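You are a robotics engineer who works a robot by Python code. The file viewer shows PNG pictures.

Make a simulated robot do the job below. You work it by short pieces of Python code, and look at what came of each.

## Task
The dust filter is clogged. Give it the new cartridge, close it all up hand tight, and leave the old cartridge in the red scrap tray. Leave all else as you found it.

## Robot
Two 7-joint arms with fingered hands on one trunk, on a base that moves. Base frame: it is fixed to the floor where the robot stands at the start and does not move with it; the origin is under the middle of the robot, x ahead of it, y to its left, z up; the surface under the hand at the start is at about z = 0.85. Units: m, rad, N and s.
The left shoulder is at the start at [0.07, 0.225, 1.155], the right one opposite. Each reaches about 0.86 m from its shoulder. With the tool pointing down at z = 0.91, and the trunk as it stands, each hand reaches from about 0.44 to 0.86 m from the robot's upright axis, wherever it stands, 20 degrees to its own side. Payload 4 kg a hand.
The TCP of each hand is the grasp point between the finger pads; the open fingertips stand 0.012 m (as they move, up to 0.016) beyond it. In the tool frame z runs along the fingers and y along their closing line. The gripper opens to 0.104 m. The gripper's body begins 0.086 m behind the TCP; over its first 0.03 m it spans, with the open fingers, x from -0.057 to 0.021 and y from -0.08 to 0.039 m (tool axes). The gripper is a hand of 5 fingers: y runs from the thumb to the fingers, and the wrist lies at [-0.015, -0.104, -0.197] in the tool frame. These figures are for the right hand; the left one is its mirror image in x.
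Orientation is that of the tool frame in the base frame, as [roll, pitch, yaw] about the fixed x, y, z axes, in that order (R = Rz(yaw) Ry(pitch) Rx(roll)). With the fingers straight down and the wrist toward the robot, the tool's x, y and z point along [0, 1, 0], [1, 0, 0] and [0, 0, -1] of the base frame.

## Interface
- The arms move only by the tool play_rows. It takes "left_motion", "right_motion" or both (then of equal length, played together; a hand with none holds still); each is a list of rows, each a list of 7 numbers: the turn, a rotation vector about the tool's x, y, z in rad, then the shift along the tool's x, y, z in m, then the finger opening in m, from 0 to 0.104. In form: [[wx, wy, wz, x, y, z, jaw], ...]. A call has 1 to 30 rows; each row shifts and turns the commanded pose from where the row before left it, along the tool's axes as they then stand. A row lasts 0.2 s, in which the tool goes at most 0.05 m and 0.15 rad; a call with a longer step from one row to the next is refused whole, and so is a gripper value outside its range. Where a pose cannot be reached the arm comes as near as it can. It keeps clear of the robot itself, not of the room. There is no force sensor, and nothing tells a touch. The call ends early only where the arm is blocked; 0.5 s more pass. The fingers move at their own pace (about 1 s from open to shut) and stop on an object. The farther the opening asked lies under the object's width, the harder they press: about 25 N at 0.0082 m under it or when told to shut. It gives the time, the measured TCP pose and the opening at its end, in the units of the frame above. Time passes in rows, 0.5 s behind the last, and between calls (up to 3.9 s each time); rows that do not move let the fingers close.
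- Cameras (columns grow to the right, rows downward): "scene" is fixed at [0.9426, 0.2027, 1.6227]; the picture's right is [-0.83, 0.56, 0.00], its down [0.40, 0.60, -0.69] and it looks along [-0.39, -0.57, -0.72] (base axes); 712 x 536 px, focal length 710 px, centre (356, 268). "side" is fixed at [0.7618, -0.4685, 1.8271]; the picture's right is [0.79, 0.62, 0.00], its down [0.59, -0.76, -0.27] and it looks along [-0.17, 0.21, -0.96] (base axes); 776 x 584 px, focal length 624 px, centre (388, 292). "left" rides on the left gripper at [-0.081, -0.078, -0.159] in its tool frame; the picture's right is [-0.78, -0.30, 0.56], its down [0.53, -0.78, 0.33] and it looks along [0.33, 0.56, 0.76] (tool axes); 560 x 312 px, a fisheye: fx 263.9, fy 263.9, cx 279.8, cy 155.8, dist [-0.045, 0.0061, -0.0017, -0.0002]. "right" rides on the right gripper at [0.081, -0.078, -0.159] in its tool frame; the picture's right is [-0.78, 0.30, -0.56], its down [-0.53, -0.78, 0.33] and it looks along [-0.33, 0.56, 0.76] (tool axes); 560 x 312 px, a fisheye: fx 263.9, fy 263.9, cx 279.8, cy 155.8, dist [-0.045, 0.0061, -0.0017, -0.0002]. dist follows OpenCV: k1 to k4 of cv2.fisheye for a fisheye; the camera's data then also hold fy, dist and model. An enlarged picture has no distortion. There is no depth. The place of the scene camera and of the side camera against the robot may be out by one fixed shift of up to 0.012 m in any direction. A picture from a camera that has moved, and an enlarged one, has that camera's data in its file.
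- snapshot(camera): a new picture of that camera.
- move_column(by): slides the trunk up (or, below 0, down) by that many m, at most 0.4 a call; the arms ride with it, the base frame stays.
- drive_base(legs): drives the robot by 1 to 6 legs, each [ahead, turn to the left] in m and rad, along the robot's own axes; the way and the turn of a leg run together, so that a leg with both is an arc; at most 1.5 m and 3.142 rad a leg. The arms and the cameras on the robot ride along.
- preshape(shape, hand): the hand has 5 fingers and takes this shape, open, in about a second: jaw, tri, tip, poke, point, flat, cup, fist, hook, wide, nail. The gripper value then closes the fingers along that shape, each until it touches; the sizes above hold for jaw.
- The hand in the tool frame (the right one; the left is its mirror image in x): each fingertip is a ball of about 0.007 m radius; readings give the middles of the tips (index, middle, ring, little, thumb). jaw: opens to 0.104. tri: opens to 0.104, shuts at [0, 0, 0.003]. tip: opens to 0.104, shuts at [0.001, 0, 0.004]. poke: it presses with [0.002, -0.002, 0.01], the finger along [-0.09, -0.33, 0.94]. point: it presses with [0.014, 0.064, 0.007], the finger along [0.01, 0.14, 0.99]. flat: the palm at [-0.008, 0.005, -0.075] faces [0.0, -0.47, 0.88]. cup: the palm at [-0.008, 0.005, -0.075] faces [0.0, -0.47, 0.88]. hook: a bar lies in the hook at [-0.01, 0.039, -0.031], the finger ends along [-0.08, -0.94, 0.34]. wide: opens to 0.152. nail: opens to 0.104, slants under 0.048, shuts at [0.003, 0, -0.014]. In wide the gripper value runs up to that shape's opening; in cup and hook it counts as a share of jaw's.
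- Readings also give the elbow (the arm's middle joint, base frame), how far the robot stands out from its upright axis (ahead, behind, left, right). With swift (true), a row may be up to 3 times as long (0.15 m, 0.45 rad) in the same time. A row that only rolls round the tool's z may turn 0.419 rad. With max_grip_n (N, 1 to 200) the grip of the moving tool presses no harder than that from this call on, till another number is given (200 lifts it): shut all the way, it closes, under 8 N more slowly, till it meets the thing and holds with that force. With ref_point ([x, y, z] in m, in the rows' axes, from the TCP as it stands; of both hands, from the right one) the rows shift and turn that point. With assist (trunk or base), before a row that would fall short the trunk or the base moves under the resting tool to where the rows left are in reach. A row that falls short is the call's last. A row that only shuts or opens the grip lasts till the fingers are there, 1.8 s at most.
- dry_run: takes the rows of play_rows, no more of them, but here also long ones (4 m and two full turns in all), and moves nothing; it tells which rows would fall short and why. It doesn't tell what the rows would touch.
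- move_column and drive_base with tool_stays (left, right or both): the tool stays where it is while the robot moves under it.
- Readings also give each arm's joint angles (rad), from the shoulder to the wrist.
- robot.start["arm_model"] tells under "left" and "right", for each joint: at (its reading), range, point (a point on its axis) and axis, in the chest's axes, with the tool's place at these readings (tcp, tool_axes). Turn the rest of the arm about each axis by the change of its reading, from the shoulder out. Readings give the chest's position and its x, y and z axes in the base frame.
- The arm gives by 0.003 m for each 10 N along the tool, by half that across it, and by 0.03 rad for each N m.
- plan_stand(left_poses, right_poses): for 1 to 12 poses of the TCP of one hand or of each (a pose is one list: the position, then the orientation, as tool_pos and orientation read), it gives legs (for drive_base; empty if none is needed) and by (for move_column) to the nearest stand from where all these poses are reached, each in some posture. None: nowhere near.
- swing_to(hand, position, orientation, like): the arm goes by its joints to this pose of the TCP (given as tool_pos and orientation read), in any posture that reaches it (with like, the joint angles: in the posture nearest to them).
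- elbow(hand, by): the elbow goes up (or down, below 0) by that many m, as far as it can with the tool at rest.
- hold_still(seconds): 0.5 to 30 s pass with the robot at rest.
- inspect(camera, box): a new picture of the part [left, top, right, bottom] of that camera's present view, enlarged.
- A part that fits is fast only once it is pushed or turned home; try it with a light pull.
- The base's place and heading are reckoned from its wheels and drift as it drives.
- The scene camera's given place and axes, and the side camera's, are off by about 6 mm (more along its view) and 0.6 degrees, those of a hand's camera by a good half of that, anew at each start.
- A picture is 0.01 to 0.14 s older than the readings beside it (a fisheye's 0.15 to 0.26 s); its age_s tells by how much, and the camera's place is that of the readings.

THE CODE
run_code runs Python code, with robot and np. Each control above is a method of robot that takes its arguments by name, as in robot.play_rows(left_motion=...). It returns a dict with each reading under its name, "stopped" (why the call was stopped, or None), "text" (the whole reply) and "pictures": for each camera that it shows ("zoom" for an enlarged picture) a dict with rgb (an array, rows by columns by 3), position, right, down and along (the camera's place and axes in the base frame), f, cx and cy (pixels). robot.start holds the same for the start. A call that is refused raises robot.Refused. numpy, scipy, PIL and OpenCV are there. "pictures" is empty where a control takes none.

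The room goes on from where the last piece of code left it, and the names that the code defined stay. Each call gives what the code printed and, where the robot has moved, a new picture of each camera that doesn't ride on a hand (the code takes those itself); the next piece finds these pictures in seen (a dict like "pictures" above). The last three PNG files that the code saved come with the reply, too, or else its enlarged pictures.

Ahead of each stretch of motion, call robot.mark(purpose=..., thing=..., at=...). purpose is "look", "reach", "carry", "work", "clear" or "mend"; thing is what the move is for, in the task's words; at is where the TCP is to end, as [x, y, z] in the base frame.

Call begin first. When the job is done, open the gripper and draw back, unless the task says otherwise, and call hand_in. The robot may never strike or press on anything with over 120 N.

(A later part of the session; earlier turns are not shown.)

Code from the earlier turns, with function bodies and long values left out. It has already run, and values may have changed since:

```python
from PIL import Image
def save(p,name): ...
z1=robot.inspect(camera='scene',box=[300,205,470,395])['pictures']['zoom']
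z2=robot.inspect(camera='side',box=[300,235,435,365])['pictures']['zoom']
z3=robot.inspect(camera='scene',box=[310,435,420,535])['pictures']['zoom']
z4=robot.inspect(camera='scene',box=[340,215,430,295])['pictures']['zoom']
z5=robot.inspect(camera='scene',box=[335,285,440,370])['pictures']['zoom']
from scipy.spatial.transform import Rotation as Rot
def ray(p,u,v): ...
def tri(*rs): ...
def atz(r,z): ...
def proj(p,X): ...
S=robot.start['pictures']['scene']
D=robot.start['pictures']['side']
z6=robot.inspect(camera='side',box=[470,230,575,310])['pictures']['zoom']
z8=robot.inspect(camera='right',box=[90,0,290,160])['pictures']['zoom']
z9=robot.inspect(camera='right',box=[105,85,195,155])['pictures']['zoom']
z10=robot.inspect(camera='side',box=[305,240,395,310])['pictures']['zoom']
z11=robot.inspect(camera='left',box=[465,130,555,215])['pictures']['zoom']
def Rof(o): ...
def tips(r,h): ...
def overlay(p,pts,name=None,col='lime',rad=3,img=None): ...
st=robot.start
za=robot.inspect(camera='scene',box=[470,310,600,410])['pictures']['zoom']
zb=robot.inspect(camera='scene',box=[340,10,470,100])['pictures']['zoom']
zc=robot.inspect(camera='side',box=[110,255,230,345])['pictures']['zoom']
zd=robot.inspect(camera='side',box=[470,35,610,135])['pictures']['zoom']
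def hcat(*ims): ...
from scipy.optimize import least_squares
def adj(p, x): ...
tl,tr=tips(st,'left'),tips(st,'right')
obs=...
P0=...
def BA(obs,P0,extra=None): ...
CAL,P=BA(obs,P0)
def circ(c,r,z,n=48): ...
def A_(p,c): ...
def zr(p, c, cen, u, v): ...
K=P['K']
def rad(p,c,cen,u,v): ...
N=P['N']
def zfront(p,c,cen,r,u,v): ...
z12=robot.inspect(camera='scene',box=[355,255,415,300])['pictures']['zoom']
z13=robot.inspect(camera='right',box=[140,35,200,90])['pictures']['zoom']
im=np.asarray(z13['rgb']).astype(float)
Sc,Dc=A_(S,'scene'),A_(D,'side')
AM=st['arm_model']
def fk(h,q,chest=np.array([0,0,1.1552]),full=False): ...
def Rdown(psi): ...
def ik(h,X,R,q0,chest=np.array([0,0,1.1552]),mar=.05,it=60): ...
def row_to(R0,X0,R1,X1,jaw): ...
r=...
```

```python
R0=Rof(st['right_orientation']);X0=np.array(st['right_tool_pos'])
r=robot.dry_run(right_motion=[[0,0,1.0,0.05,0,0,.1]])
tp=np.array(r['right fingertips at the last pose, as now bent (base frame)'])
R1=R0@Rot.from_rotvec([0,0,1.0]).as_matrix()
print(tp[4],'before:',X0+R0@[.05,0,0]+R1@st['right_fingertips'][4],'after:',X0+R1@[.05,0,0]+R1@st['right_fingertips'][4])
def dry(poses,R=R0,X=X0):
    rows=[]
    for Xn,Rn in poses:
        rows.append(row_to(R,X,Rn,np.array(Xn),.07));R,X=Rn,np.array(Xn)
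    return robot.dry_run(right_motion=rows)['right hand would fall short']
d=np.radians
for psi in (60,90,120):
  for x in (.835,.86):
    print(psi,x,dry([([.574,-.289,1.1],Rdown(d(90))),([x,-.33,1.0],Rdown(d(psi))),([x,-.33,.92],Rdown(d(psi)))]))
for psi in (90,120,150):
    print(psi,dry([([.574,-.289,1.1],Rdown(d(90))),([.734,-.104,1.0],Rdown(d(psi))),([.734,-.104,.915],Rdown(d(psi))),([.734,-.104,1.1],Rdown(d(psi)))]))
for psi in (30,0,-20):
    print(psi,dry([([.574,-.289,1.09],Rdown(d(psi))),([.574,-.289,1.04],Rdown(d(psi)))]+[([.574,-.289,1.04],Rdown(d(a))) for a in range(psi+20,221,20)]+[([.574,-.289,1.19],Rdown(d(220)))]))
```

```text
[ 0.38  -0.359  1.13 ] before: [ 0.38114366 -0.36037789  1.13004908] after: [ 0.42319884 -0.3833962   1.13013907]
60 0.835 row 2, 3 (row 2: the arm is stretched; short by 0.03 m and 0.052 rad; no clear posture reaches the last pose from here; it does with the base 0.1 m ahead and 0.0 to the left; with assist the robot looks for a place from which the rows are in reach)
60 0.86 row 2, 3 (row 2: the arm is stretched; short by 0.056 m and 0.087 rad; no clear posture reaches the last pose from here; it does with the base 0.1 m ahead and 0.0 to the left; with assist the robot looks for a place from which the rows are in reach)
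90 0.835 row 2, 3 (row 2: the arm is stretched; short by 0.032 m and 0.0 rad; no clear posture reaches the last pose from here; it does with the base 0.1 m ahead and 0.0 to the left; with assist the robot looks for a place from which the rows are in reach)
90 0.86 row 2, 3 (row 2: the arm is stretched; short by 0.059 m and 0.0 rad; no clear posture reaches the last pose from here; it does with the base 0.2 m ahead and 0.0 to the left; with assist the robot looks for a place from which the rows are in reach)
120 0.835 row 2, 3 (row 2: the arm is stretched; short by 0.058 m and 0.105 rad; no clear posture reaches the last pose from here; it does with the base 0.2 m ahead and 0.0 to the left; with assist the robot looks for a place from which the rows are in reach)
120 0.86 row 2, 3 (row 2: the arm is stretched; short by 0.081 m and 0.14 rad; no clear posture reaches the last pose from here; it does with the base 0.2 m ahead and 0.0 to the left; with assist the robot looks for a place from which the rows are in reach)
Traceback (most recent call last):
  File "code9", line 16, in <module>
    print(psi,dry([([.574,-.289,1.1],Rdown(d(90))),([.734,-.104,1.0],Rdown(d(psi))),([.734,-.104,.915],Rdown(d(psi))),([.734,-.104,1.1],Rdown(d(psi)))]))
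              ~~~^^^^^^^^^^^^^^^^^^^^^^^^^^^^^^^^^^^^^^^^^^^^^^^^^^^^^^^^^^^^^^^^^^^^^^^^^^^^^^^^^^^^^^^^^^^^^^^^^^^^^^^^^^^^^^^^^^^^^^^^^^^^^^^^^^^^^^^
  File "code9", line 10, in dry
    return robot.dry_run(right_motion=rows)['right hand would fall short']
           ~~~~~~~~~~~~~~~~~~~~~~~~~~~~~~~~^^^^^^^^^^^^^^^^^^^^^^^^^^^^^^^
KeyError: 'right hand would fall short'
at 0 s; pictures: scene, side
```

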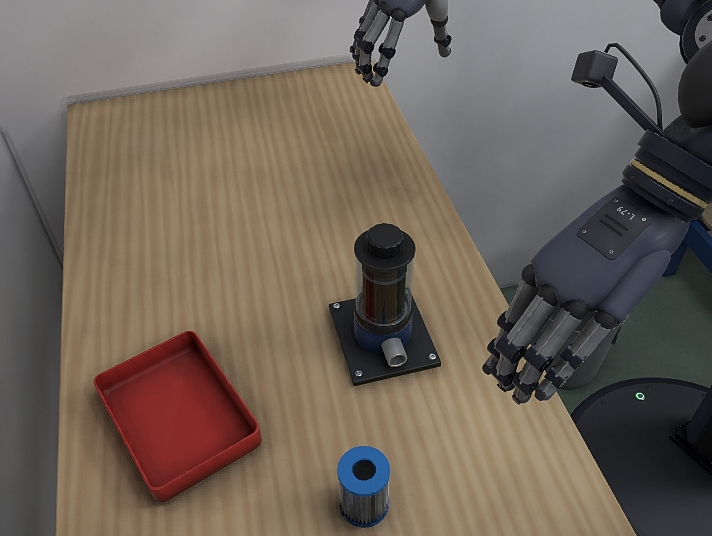

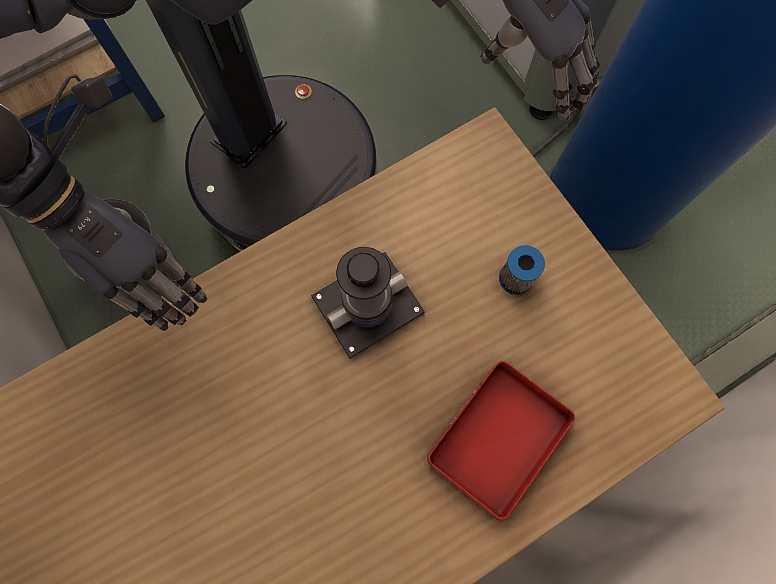

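```python
def dry(poses,R=R0,X=X0,off=np.zeros(3)):
    rows=[]
    for Xn,Rn in poses:
        Xn=np.array(Xn)-off
        rows.append(row_to(R,X,Rn,Xn,.07));R,X=Rn,Xn
    r=robot.dry_run(right_motion=rows)
    return r.get('right hand would fall short','ok')
for dx in (0.07,):
  off=np.array([dx,0,0])
  for psi in (70,90):
    print('tray',psi,dry([([.574,-.289,1.12],Rdown(d(90))),([.85,-.32,1.0],Rdown(d(psi))),([.85,-.32,.92],Rdown(d(psi)))],off=off))
  for psi in (90,120,150):
    print('new',psi,dry([([.574,-.289,1.1],Rdown(d(90))),([.734,-.104,1.0],Rdown(d(psi))),([.734,-.104,.915],Rdown(d(psi))),([.734,-.104,1.0],Rdown(d(psi))),([.574,-.289,1.12],Rdown(d(psi))),([.574,-.289,.98],Rdown(d(psi)))],off=off))
  for psi in (30,0,-20):
    print('knob',psi,dry([([.574,-.289,1.09],Rdown(d(psi))),([.574,-.289,1.04],Rdown(d(psi)))]+[([.574,-.289,1.04],Rdown(d(a))) for a in range(psi+20,221,20)]+[([.574,-.289,1.19],Rdown(d(200)))],off=off))
    print('nut',psi,dry([([.574,-.289,1.09],Rdown(d(psi))),([.574,-.289,1.0],Rdown(d(psi)))]+[([.574,-.289,1.0],Rdown(d(a))) for a in range(psi+20,221,20)]+[([.574,-.289,1.1],Rdown(d(200)))],off=off))
  for pp in ([.55,-.46],[.60,-.47],[.66,-.47]):
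    for psi in (90,150):
      print('park',pp,psi,dry([([.574,-.289,1.19],Rdown(d(150))),(pp+[1.15],Rdown(d(psi))),(pp+[.99],Rdown(d(psi))),(pp+[.87],Rdown(d(psi)))],off=off))
print(robot.plan_stand(right_poses=[[.574,-.289,1.04,np.pi,0,0],[.574,-.289,1.04,np.pi,0,np.pi],[.85,-.32,.92,np.pi,0,1.5],[.734,-.104,.92,np.pi,0,2.2]])['text'])
```

```text
tray 70 ok
tray 90 ok
new 90 ok
new 120 ok
new 150 ok
knob 30 ok
nut 30 ok
knob 0 ok
nut 0 ok
knob -20 ok
nut -20 ok
park [0.55, -0.46] 90 ok
park [0.55, -0.46] 150 ok
park [0.6, -0.47] 90 ok
park [0.6, -0.47] 150 ok
park [0.66, -0.47] 90 ok
park [0.66, -0.47] 150 ok
legs: [[0.225, 0.0]]
by: 0.0
at 0 s; pictures: scene, side
```

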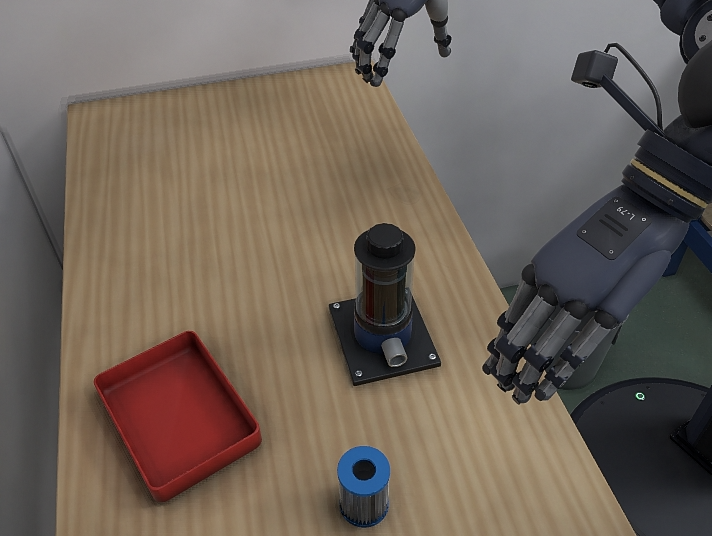

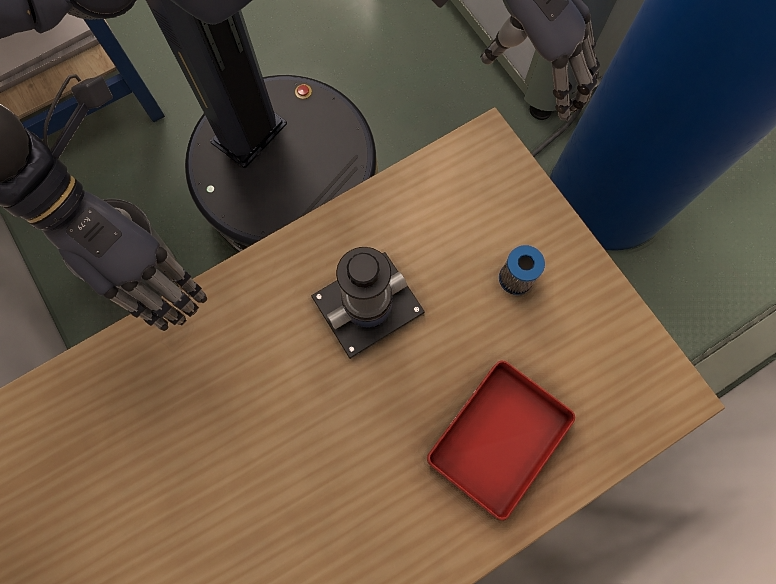

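```python
from scipy.spatial.transform import Slerp
from scipy.interpolate import CubicSpline, PchipInterpolator
last=st; CMD={}
def show(r):
    print('t',r['time'],'stopped',r['stopped'],'pos',r['right_tool_pos'],'rpy',np.degrees(r['right_orientation']).round(1),'w',r['right_gripper_width'],'q',r['right_joint angles'],'elb',r['right_elbow'])
def sync(r,jaw=None):
    global last
    last=r;CMD['X']=np.array(r['right_tool_pos']);CMD['psi']=np.degrees(r['right_orientation'][2]);CMD['R']=Rof(r['right_orientation'])
    if CMD['psi']<-100: CMD['psi']+=360
    CMD['jaw']=jaw if jaw is not None else r['right_gripper_width']
def mkrows(states):
    rows=[];R,X=CMD['R'],CMD['X']
    for s in states:
        Xn=np.array(s[:3]);Rn=Rdown(np.radians(s[3]))
        rows.append([float(v) for v in row_to(R,X,Rn,Xn,s[4])]);R,X=Rn,Xn
    return rows
def play(states,**kw):
    global last
    for i in range(0,len(states),30):
        ss=states[i:i+30]
        r=robot.play_rows(right_motion=mkrows(ss),**kw);last=r
        s=ss[-1];CMD.update(X=np.array(s[:3]),psi=s[3],R=Rdown(np.radians(s[3])),jaw=s[4])
        show(r)
        if r['stopped']: print(r['text']);break
    return r
def now(): return np.r_[CMD['X'],CMD['psi'],CMD['jaw']]
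def path(wps,v=.04,w=7.5,start=None,ramp=2.0):
    # smooth path through waypoints [x,y,z,psi,jaw]; per-row limits v (m) and w (deg); eased ends
    W=np.array([now() if start is None else start]+[list(p) for p in wps],float)
    seg=np.maximum(np.maximum(np.linalg.norm(np.diff(W[:,:3],axis=0),axis=1)/v,abs(np.diff(W[:,3]))/w),1e-3)
    s=np.r_[0,np.cumsum(seg)];f=PchipInterpolator(s,W,axis=0)
    ss=np.linspace(0,s[-1],600);Q=f(ss)
    c=np.r_[0,np.cumsum(np.maximum(np.maximum(np.linalg.norm(np.diff(Q[:,:3],axis=0),axis=1)/v,abs(np.diff(Q[:,3]))/w),1e-9))]
    n=int(np.ceil(c[-1]+ramp*.9))
    k=np.arange(n)+.5;sp=np.minimum(1,np.minimum(k,n-k)/ramp+.15);
    while sp.sum()<c[-1]:
        n+=1;k=np.arange(n)+.5;sp=np.minimum(1,np.minimum(k,n-k)/ramp+.15)
    u=np.cumsum(sp)/sp.sum()*c[-1]
    return [list(x) for x in f(np.interp(u,c,ss))]
robot.mark(purpose='reach',thing='knob of the dust filter bowl',at=[.574,-.289,1.04])
r=robot.drive_base(legs=[[0.075,0]]);show(r);print(r['robot x, y, heading'])
r=robot.preshape(shape='tri',hand='right');show(r);print(r['right_fingertips'])
sync(r)
stt=path([[.574,-.289,1.085,0,.075]],v=.04,w=8)
print(len(stt),robot.dry_run(right_motion=mkrows(stt))['text'])
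r=play(stt);print(r['right_fingertips'])
ph=robot.snapshot(camera='right')['pictures']['right'];save(ph,'z1.png')
```

```text
t 1.6 stopped None pos [0.4851, -0.4579, 1.1332] rpy [1.799e+02 1.000e-01 9.010e+01] w 0.1037 q [0.658, 1.976, -0.34, 1.976, 1.847, -1.129, 0.271] elb [0.0855, -0.5324, 1.2663]
[0.0723, -0.0009, 0.002]
t 2.5 stopped None pos [0.4862, -0.4588, 1.1305] rpy [1.799e+02 1.000e-01 9.010e+01] w 0.1024 q [0.658, 1.977, -0.342, 1.977, 1.847, -1.129, 0.271] elb [0.0855, -0.5324, 1.2663]
[[0.0081, 0.0586, 0.0039], [-0.0088, 0.0589, 0.0045], [-0.0254, -0.0066, -0.0513], [-0.037, -0.0086, -0.0573], [0.0, -0.0593, 0.0025]]
14 every row is in reach
right fingertips at the last pose, as now bent (base frame): [[0.582, -0.346, 1.084], [0.565, -0.347, 1.083], [0.549, -0.281, 1.139], [0.537, -0.279, 1.144], [0.574, -0.229, 1.085]]
t 5.9 stopped None pos [0.5724, -0.2879, 1.0863] rpy [-1.799e+02  0.000e+00 -1.000e-01] w 0.0742 q [-0.721, 2.562, 0.805, 1.773, 1.796, -1.766, 2.416] elb [0.3425, -0.3944, 1.3594]
[[0.0091, 0.0448, 0.0036], [-0.0092, 0.0437, 0.0039], [-0.0252, -0.0068, -0.0548], [-0.0364, -0.0078, -0.0623], [0.0003, -0.0459, 0.0036]]
at 6 s; pictures: scene, side, z1.png
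```

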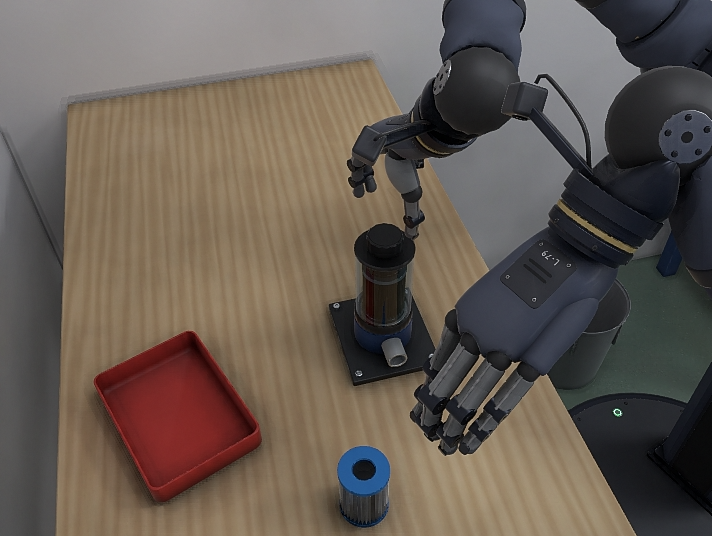

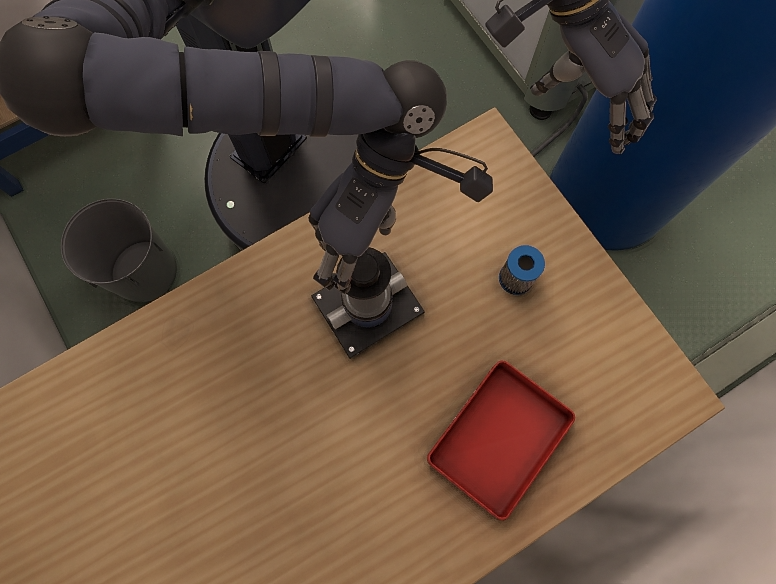

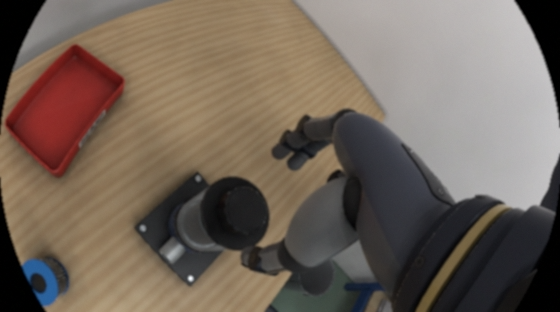

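```python
def zoom(cam,box,gain=1):
    z=robot.inspect(camera=cam,box=[int(b) for b in box])['pictures']['zoom']
    if gain!=1: z['rgb']=np.clip(255*(np.asarray(z['rgb'])/255.)**(1/gain),0,255).astype('uint8')
    return z
zh=zoom('right',[190,110,330,290],1.6)
tr=tips(last,'right')
pts=np.vstack([circ(K,.022,1.040,24),circ(K,.037,1.021,32)])
im=overlay(A_(zh,'right'),pts,rad=1);im=overlay(A_(zh,'right'),tr[[0,1,4]],img=im,col='red')
zs=zoom('scene',[320,160,450,270],1.6);im2=overlay(A_(zs,'scene'),pts,rad=1);overlay(A_(zs,'scene'),tr[[0,1,4]],img=im2,col='red')
zd=zoom('side',[300,205,415,305],1.6);im3=overlay(A_(zd,'side'),pts,rad=1);overlay(A_(zd,'side'),tr[[0,1,4]],img=im3,col='red')
im.save('z1.png');im2.save('z2.png');im3.save('z3.png')
print({a:b for a,b in zh.items() if a!='rgb'})
print(last['chest position'],fk('right',last['right_joint angles'],np.array(last['chest position']))[0])
```

```text
{'position': array([ 0.6545, -0.2098,  1.2459]), 'right': array([-0.7773, -0.2956,  0.5553]), 'down': array([-0.5324,  0.7794, -0.3303]), 'along': array([-0.3352, -0.5524, -0.7633]), 'f': 718.2, 'cx': 345.8, 'cy': 131.8, 'age_s': 0.175}
[0.0739, 0.0008, 1.155] [ 0.5732185  -0.2876142   1.08532706]
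at 6 s; pictures: z1.png, z2.png, z3.png
```

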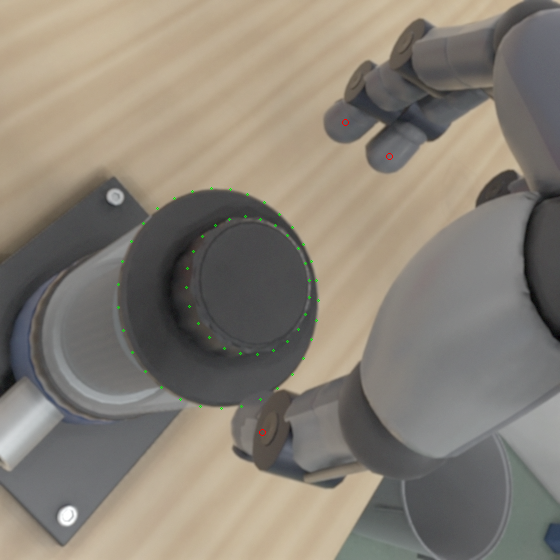

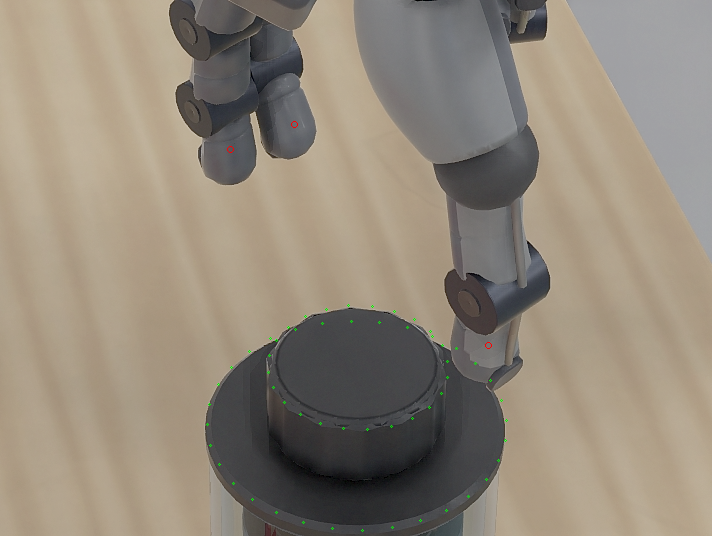

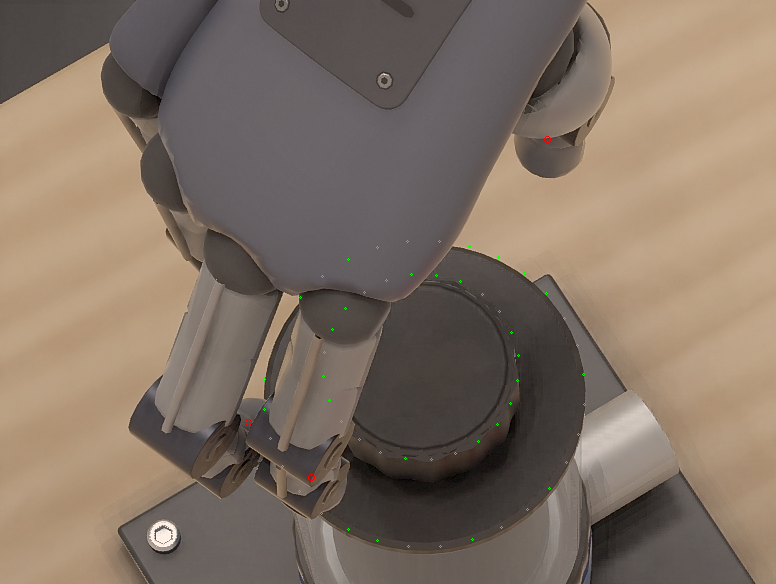

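```python
CMD['X']=np.array([.5728,-.2878,1.086])
AX=np.array([.5738,-.2894])
ref0s=zoom('scene',[335,210,440,370],1.6); ref0d=zoom('side',[320,235,410,335],1.6)
stt=path([[*AX,1.036,0,.066]],v=.02)+[[*AX,1.036,0,.025]]
r=play(stt);print(r['right_fingertips'])
def look(hb=[220,100,360,280],sb=[320,190,450,370],db=[300,215,425,345],g=1.6):
    global zh,zs,zd
    zh=zoom('right',hb,g);zs=zoom('scene',sb,g);zd=zoom('side',db,g)
    save(zh,'z1.png');save(zs,'z2.png');save(zd,'z3.png')
look()
```

```text
t 9.5 stopped None pos [0.5756, -0.2901, 1.0352] rpy [-1.798e+02  1.000e-01 -1.000e-01] w 0.0312 q [-0.798, 2.562, 0.763, 1.82, 1.745, -1.679, 2.492] elb [0.3566, -0.3938, 1.3436]
[[0.0091, 0.024, 0.0043], [-0.0092, 0.0245, 0.0045], [-0.0247, -0.0057, -0.0635], [-0.0374, -0.0063, -0.0699], [-0.0002, -0.0257, 0.0034]]
at 10 s; pictures: scene, side, z1.png, z2.png, z3.png
```

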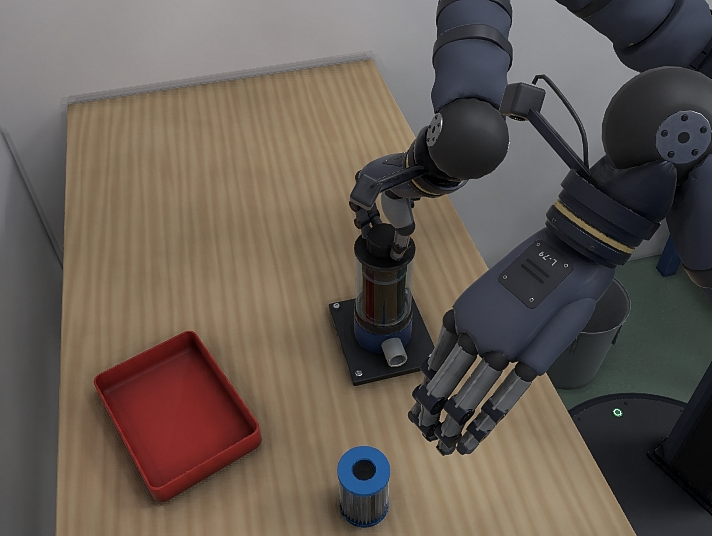

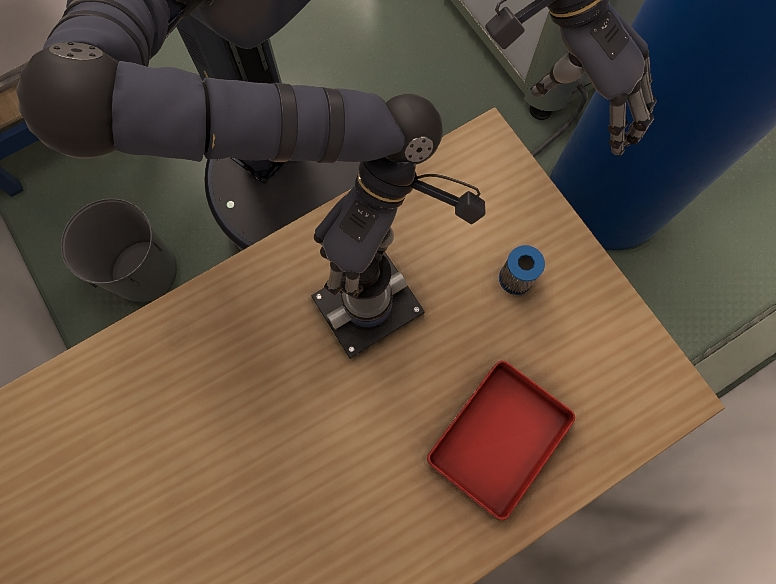

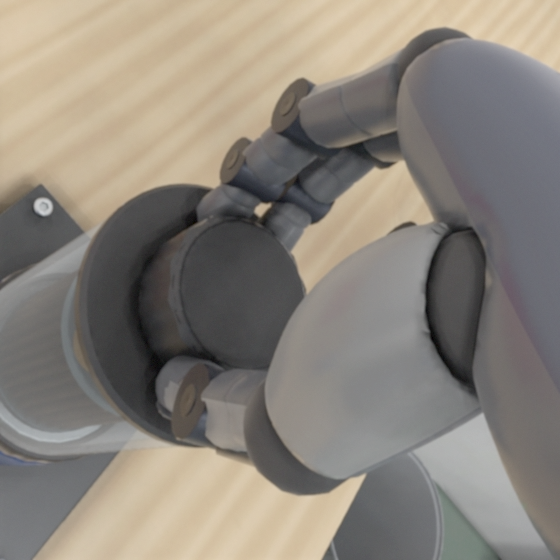

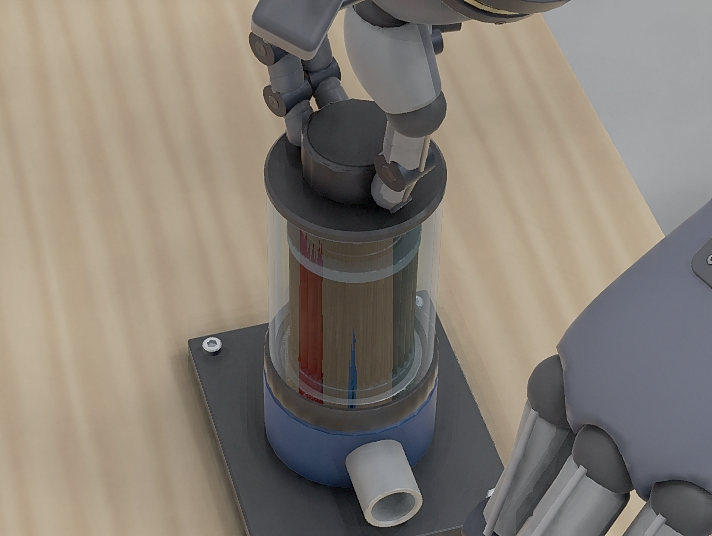

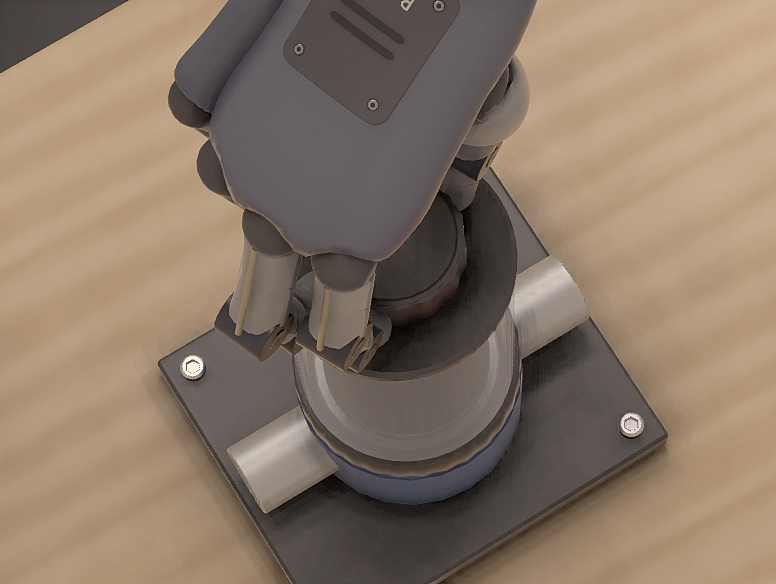

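```python
HB=[240,140,310,225]
h0=zoom('right',HB,2.2); s0=zoom('scene',[345,290,425,355],1.8)
robot.mark(purpose='work',thing='unscrew the dust filter bowl',at=[*AX,1.037])
CMD['jaw']=.012
r=play(path([[*AX,1.0364,50,.012]],w=7));print(r['right_fingertips'])
h1=zoom('right',HB,2.2); s1=zoom('scene',[345,290,425,355],1.8)
def I(p): return Image.fromarray(np.asarray(p['rgb']).astype('uint8'))
hcat(I(h0),I(h1)).save('z1.png');hcat(I(s0),I(s1)).save('z2.png')
```

```text
t 11.7 stopped None pos [0.5751, -0.2879, 1.0359] rpy [-179.9    0.3   50.2] w 0.0293 q [-0.717, 2.265, 0.805, 2.112, 1.339, -1.403, 1.817] elb [0.3021, -0.4706, 1.3119]
[[0.0097, 0.0209, 0.0035], [-0.0075, 0.0245, 0.0037], [-0.0247, -0.0044, -0.0659], [-0.0371, -0.0044, -0.0707], [-0.0035, -0.0267, 0.0032]]
at 12 s; pictures: scene, side, z1.png, z2.png
```

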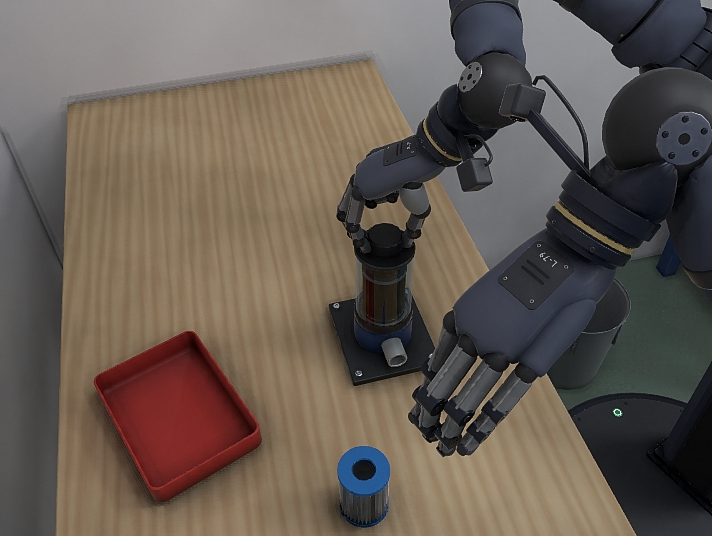

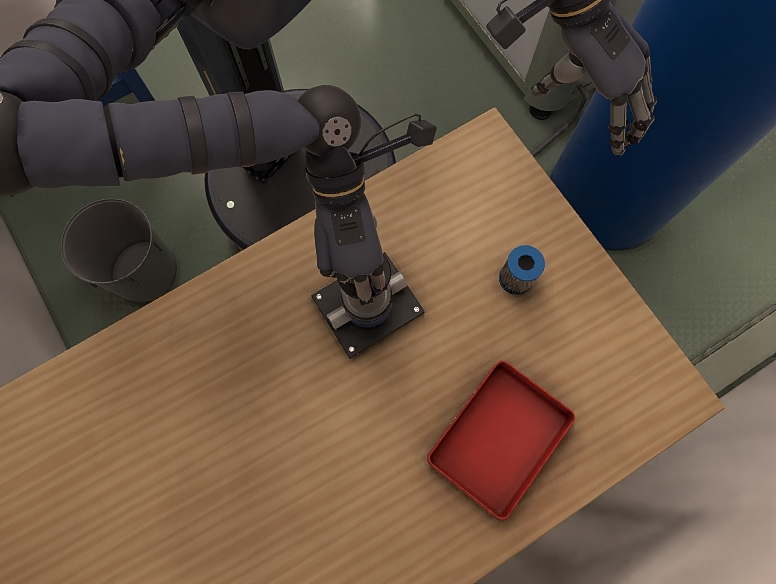

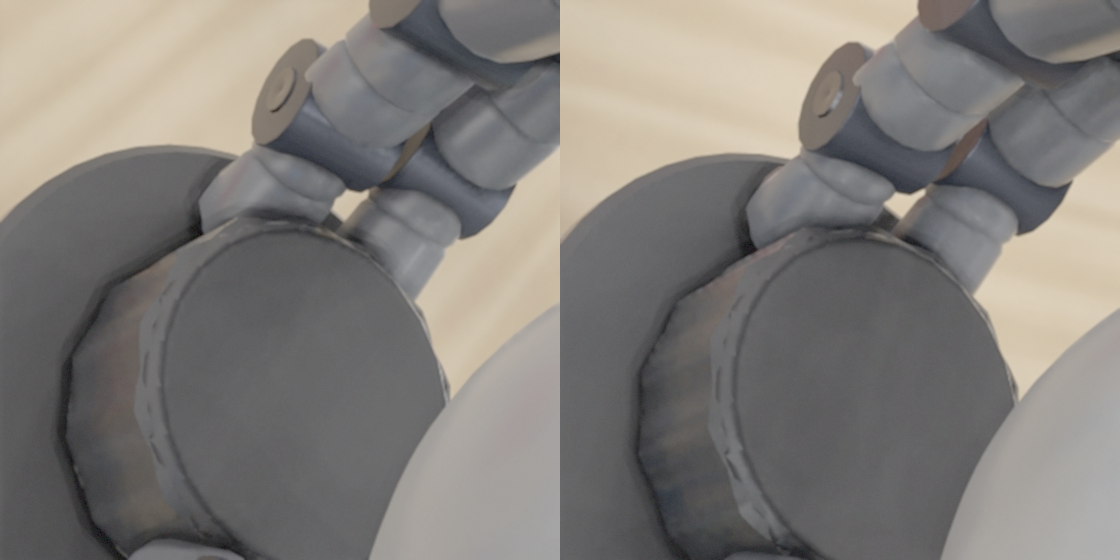

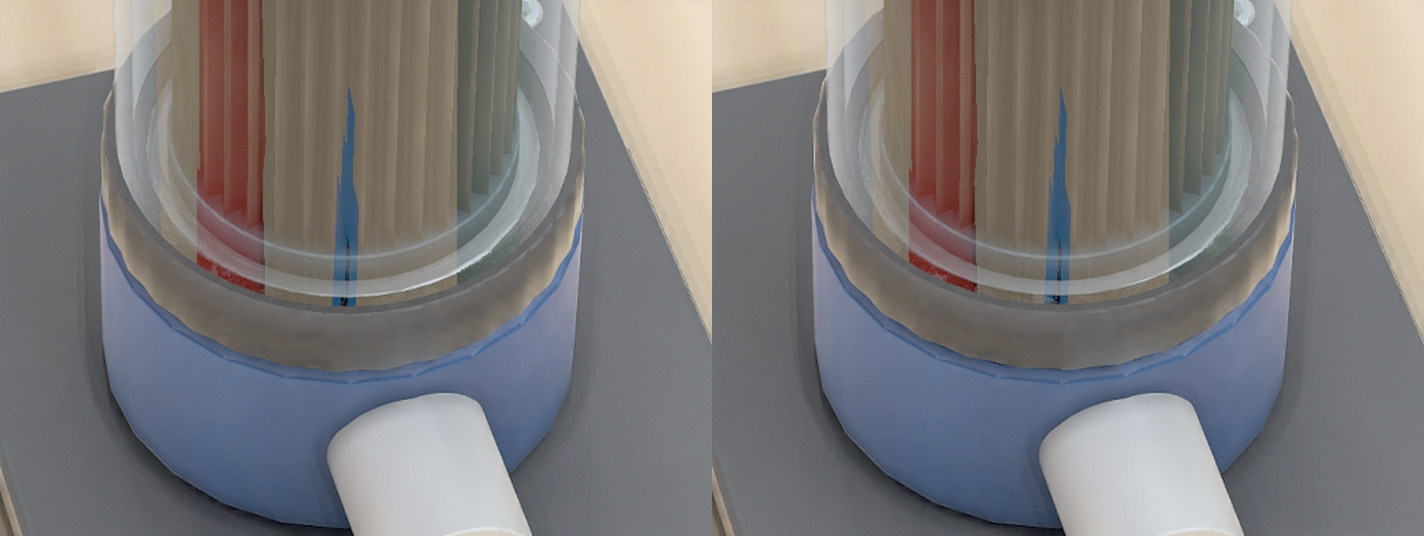

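```python
r=play(path([[*AX,1.038,190,.012]],w=8.4));print(r['right_fingertips'])
h2=zoom('right',HB,2.2); s2=zoom('scene',[345,290,425,355],1.8)
hcat(I(h1),I(h2)).save('z1.png');hcat(I(s0),I(s2)).save('z2.png')
def prof(p,u0,u1,v0,v1): return np.asarray(p['rgb']).astype(float)[v0:v1,u0:u1].mean(1)
for p in (s0,s1,s2):
    g=prof(p,300,325,285,400).mean(1);dg=np.diff(g);i=np.argsort(dg)[:3];print(285+i,dg[i].round(1))
print(zfront(s0,'scene',K,.0385,330,310),zfront(s0,'scene',K,.0385,330,300))
```

```text
t 15.7 stopped None pos [0.5733, -0.2897, 1.0383] rpy [-180.    -0.3 -170.2] w 0.0286 q [-1.018, 2.145, 1.007, 1.489, 2.506, -1.393, -1.415] elb [0.3132, -0.4918, 1.2476]
[[0.0087, 0.0227, 0.0039], [-0.0081, 0.0231, 0.0043], [-0.0247, -0.0044, -0.0659], [-0.0371, -0.0044, -0.0707], [0.0009, -0.0255, 0.0028]]
[294 295 293] [-19.5 -17.9  -7.7]
[292 291 293] [-14.8 -13.4 -11.2]
[363 287 364] [-26.3 -15.8 -14.9]
0.9141 0.9165
at 16 s; pictures: scene, side, z1.png, z2.png
```

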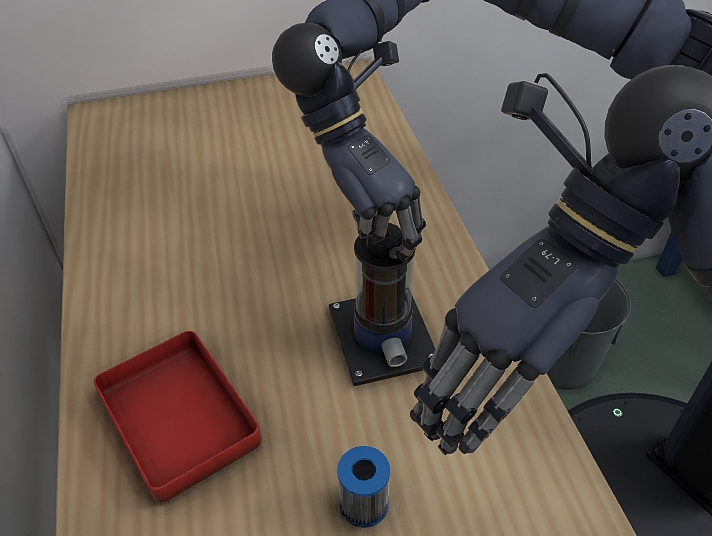

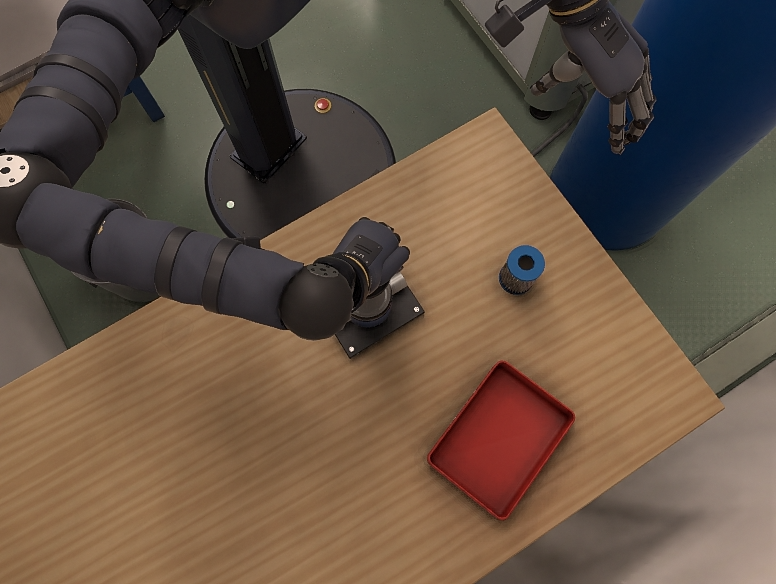

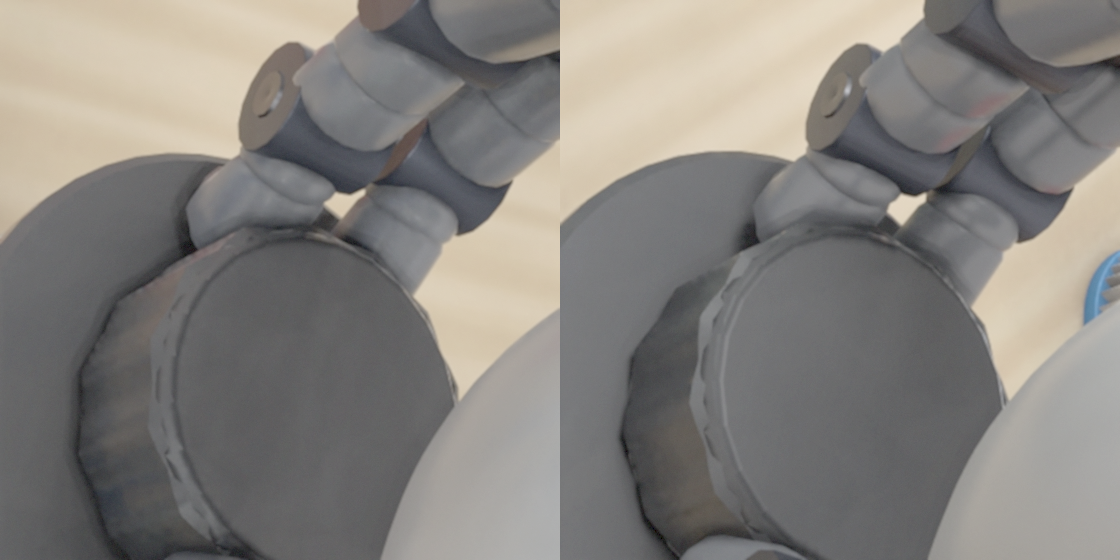

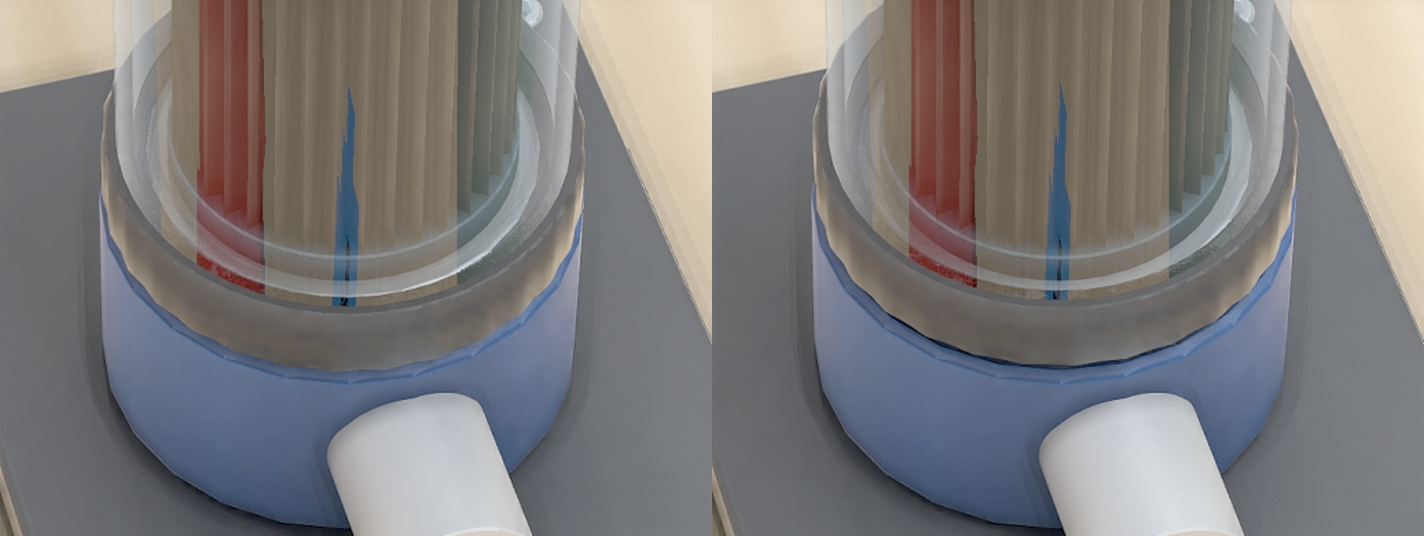

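```python
def mkrows(states):
    rows=[];R,X=CMD['R'],CMD['X']
    for s in states:
        Xn=np.array(s[:3]);Rn=Rdown(np.radians(s[3]))
        rows.append([round(float(v),7) for v in row_to(R,X,Rn,Xn,s[4])]);R,X=Rn,Xn
    return rows
def back(psi1,z1,jo,jc,lift=.004,xy=None,wmax=18):
    # let go, roll back round the axis, grip again
    x,y,z,p0,_=now()
    if xy is not None: x1,y1=xy
    else: x1,y1=x,y
    sg=np.sign(psi1-p0);zz=max(z,z1)+lift
    out=[[x,y,z,p0,jo],[x1,y1,zz,p0+sg*7,jo]]
    a,b=p0+sg*7,psi1-sg*8
    n=int(np.ceil(abs(b-a)/wmax+.6));wt=np.ones(n);wt[0]=wt[-1]=.7
    for u in np.cumsum(wt)/wt.sum(): out.append([x1,y1,zz,a+(b-a)*u,jo])
    out+=[[x1,y1,(zz+z1)/2,psi1-sg*2,jo],[x1,y1,z1,psi1,jo-.004],[x1,y1,z1,psi1,jc]]
    return out
def ringz(p):
    g=prof(p,290,325,200,330).mean(1);dg=np.convolve(np.diff(g),[1,2,1],'same');i=np.argmin(dg)
    return 200+i
stt=back(0,1.0375,.062,.012)
r=play(stt);print(r['right_fingertips'])
s3=zoom('scene',[345,290,425,355],1.8)
r=play(path([[*AX,1.0408,190,.012]],w=8.4));print(r['right_fingertips'])
h4=zoom('right',HB,2.2); s4=zoom('scene',[345,290,425,355],1.8)
print([ringz(p) for p in (s0,s1,s2,s3,s4)])
hcat(I(h2),I(h4)).save('z1.png');hcat(I(s3),I(s4)).save('z2.png')
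```

```text
t 21.3 stopped None pos [0.5747, -0.2896, 1.039] rpy [-1.798e+02  1.000e-01  1.000e-01] w 0.034 q [-0.813, 2.545, 0.801, 1.817, 1.731, -1.712, 2.489] elb [0.3605, -0.3991, 1.3378]
[[0.0086, 0.0236, 0.0039], [-0.0085, 0.025, 0.0032], [-0.0252, -0.0069, -0.061], [-0.0345, -0.008, -0.0678], [0.0004, -0.0256, 0.0026]]
t 26.7 stopped None pos [0.5749, -0.2894, 1.0405] rpy [-1.800e+02  1.000e-01 -1.701e+02] w 0.0315 q [-1.035, 2.136, 1.045, 1.485, 2.489, -1.405, -1.407] elb [0.3129, -0.4958, 1.2438]
[[0.0088, 0.0228, 0.0041], [-0.0082, 0.0247, 0.0023], [-0.025, -0.0038, -0.0656], [-0.0379, -0.0054, -0.0709], [0.0008, -0.0241, 0.0029]]
[np.int64(294), np.int64(292), np.int64(287), np.int64(287), np.int64(256)]
at 27 s; pictures: scene, side, z1.png, z2.png
```

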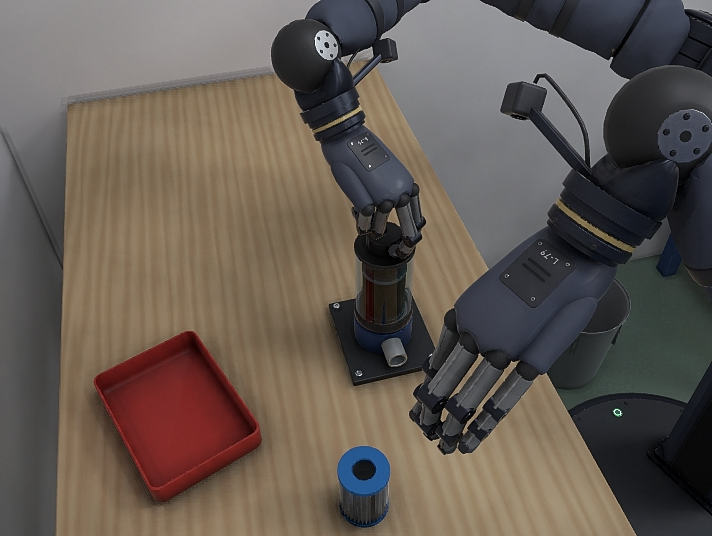

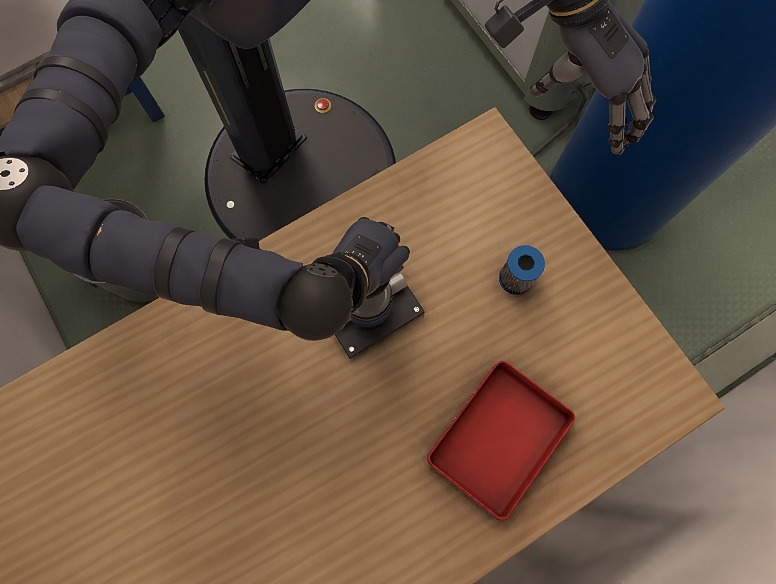

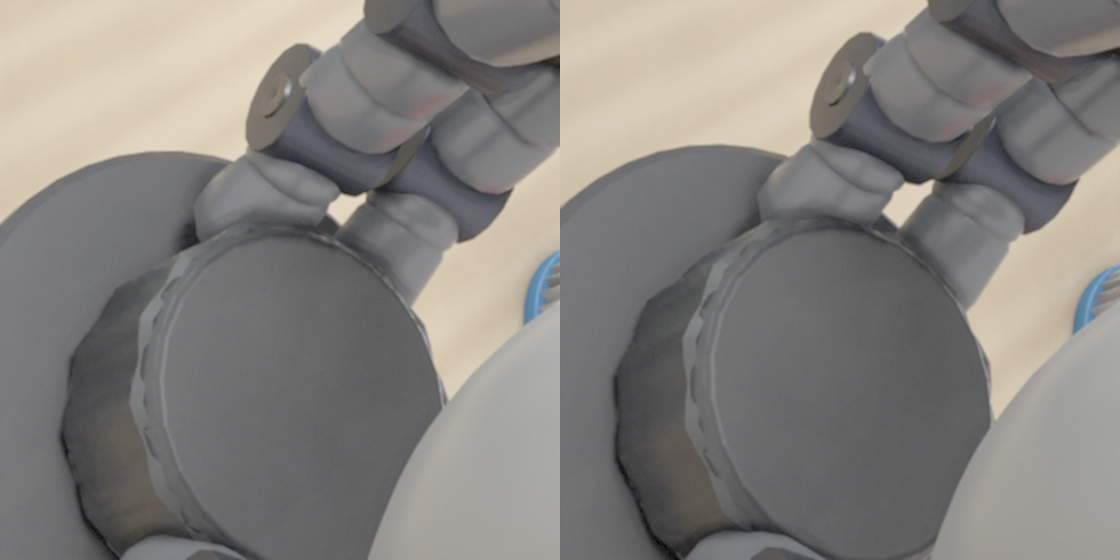

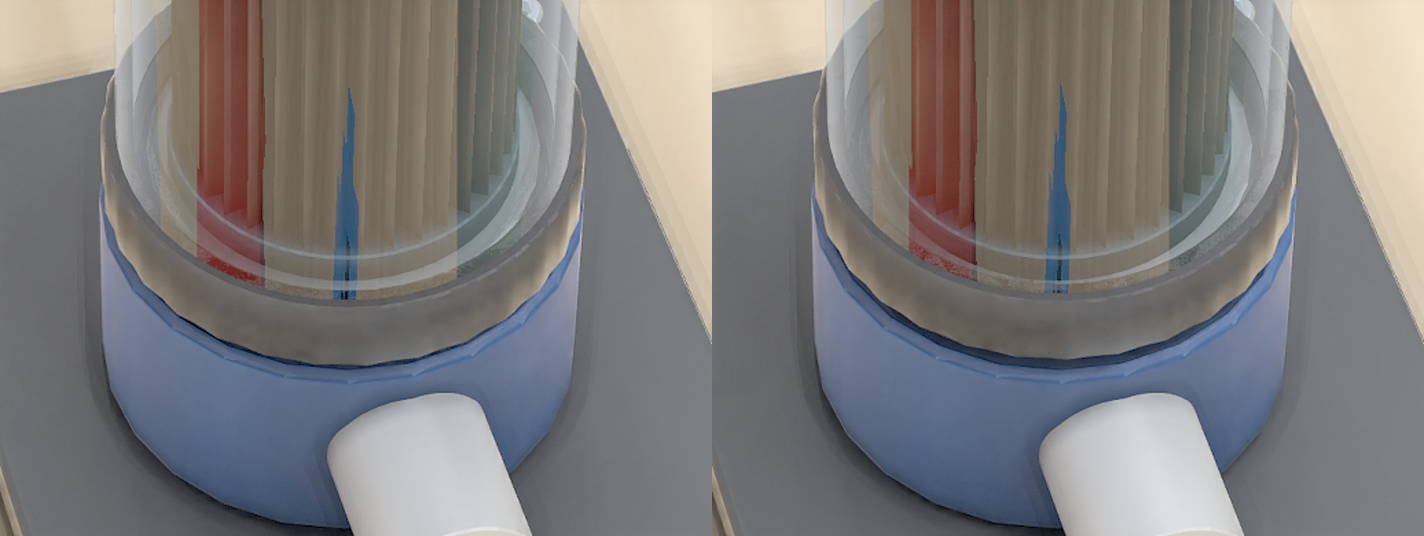

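```python
def ringz(p):
    a=np.asarray(p['rgb']).astype(float)
    g=(a[200:330,338:352,2]-a[200:330,338:352,0]).mean(1)   # end of the blue streak = top of the collar
    i=np.where(g>15)[0]
    g2=a[200:345,215:235];g2=(g2[...,0]-g2[...,1]).mean(1);j=np.where(g2>35)[0]
    return (int(200+i.max()) if len(i) else None,int(200+j.max()) if len(j) else None)
r=play(back(0,1.0391,.062,.012))
r=play(path([[*AX,1.0428,190,.012]],w=8.4));print(r['right_fingertips'])
h5=zoom('right',HB,2.2); s5=zoom('scene',[345,290,425,355],1.8)
print([ringz(p) for p in (s0,s1,s2,s3,s4,s5)])
hcat(I(h4),I(h5)).save('z1.png');hcat(I(s4),I(s5)).save('z2.png')
```

```text
t 33.0 stopped None pos [0.5748, -0.2893, 1.0396] rpy [1.8e+02 2.0e-01 1.0e-01] w 0.0346 q [-0.801, 2.552, 0.787, 1.815, 1.738, -1.705, 2.48] elb [0.3568, -0.3983, 1.3409]
t 38.5 stopped None pos [0.5735, -0.2906, 1.0417] rpy [ 1.797e+02  1.000e-01 -1.698e+02] w 0.032 q [-1.033, 2.133, 1.042, 1.484, 2.494, -1.408, -1.415] elb [0.3121, -0.4944, 1.2433]
[[0.0093, 0.0249, 0.004], [-0.0087, 0.0236, 0.0039], [-0.0243, -0.0034, -0.0661], [-0.0368, -0.0052, -0.0705], [0.0003, -0.024, 0.0018]]
[(306, 278), (303, 274), (299, 272), (299, 273), (292, 263), (286, 255)]
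at 38 s; pictures: scene, side, z1.png, z2.png
```

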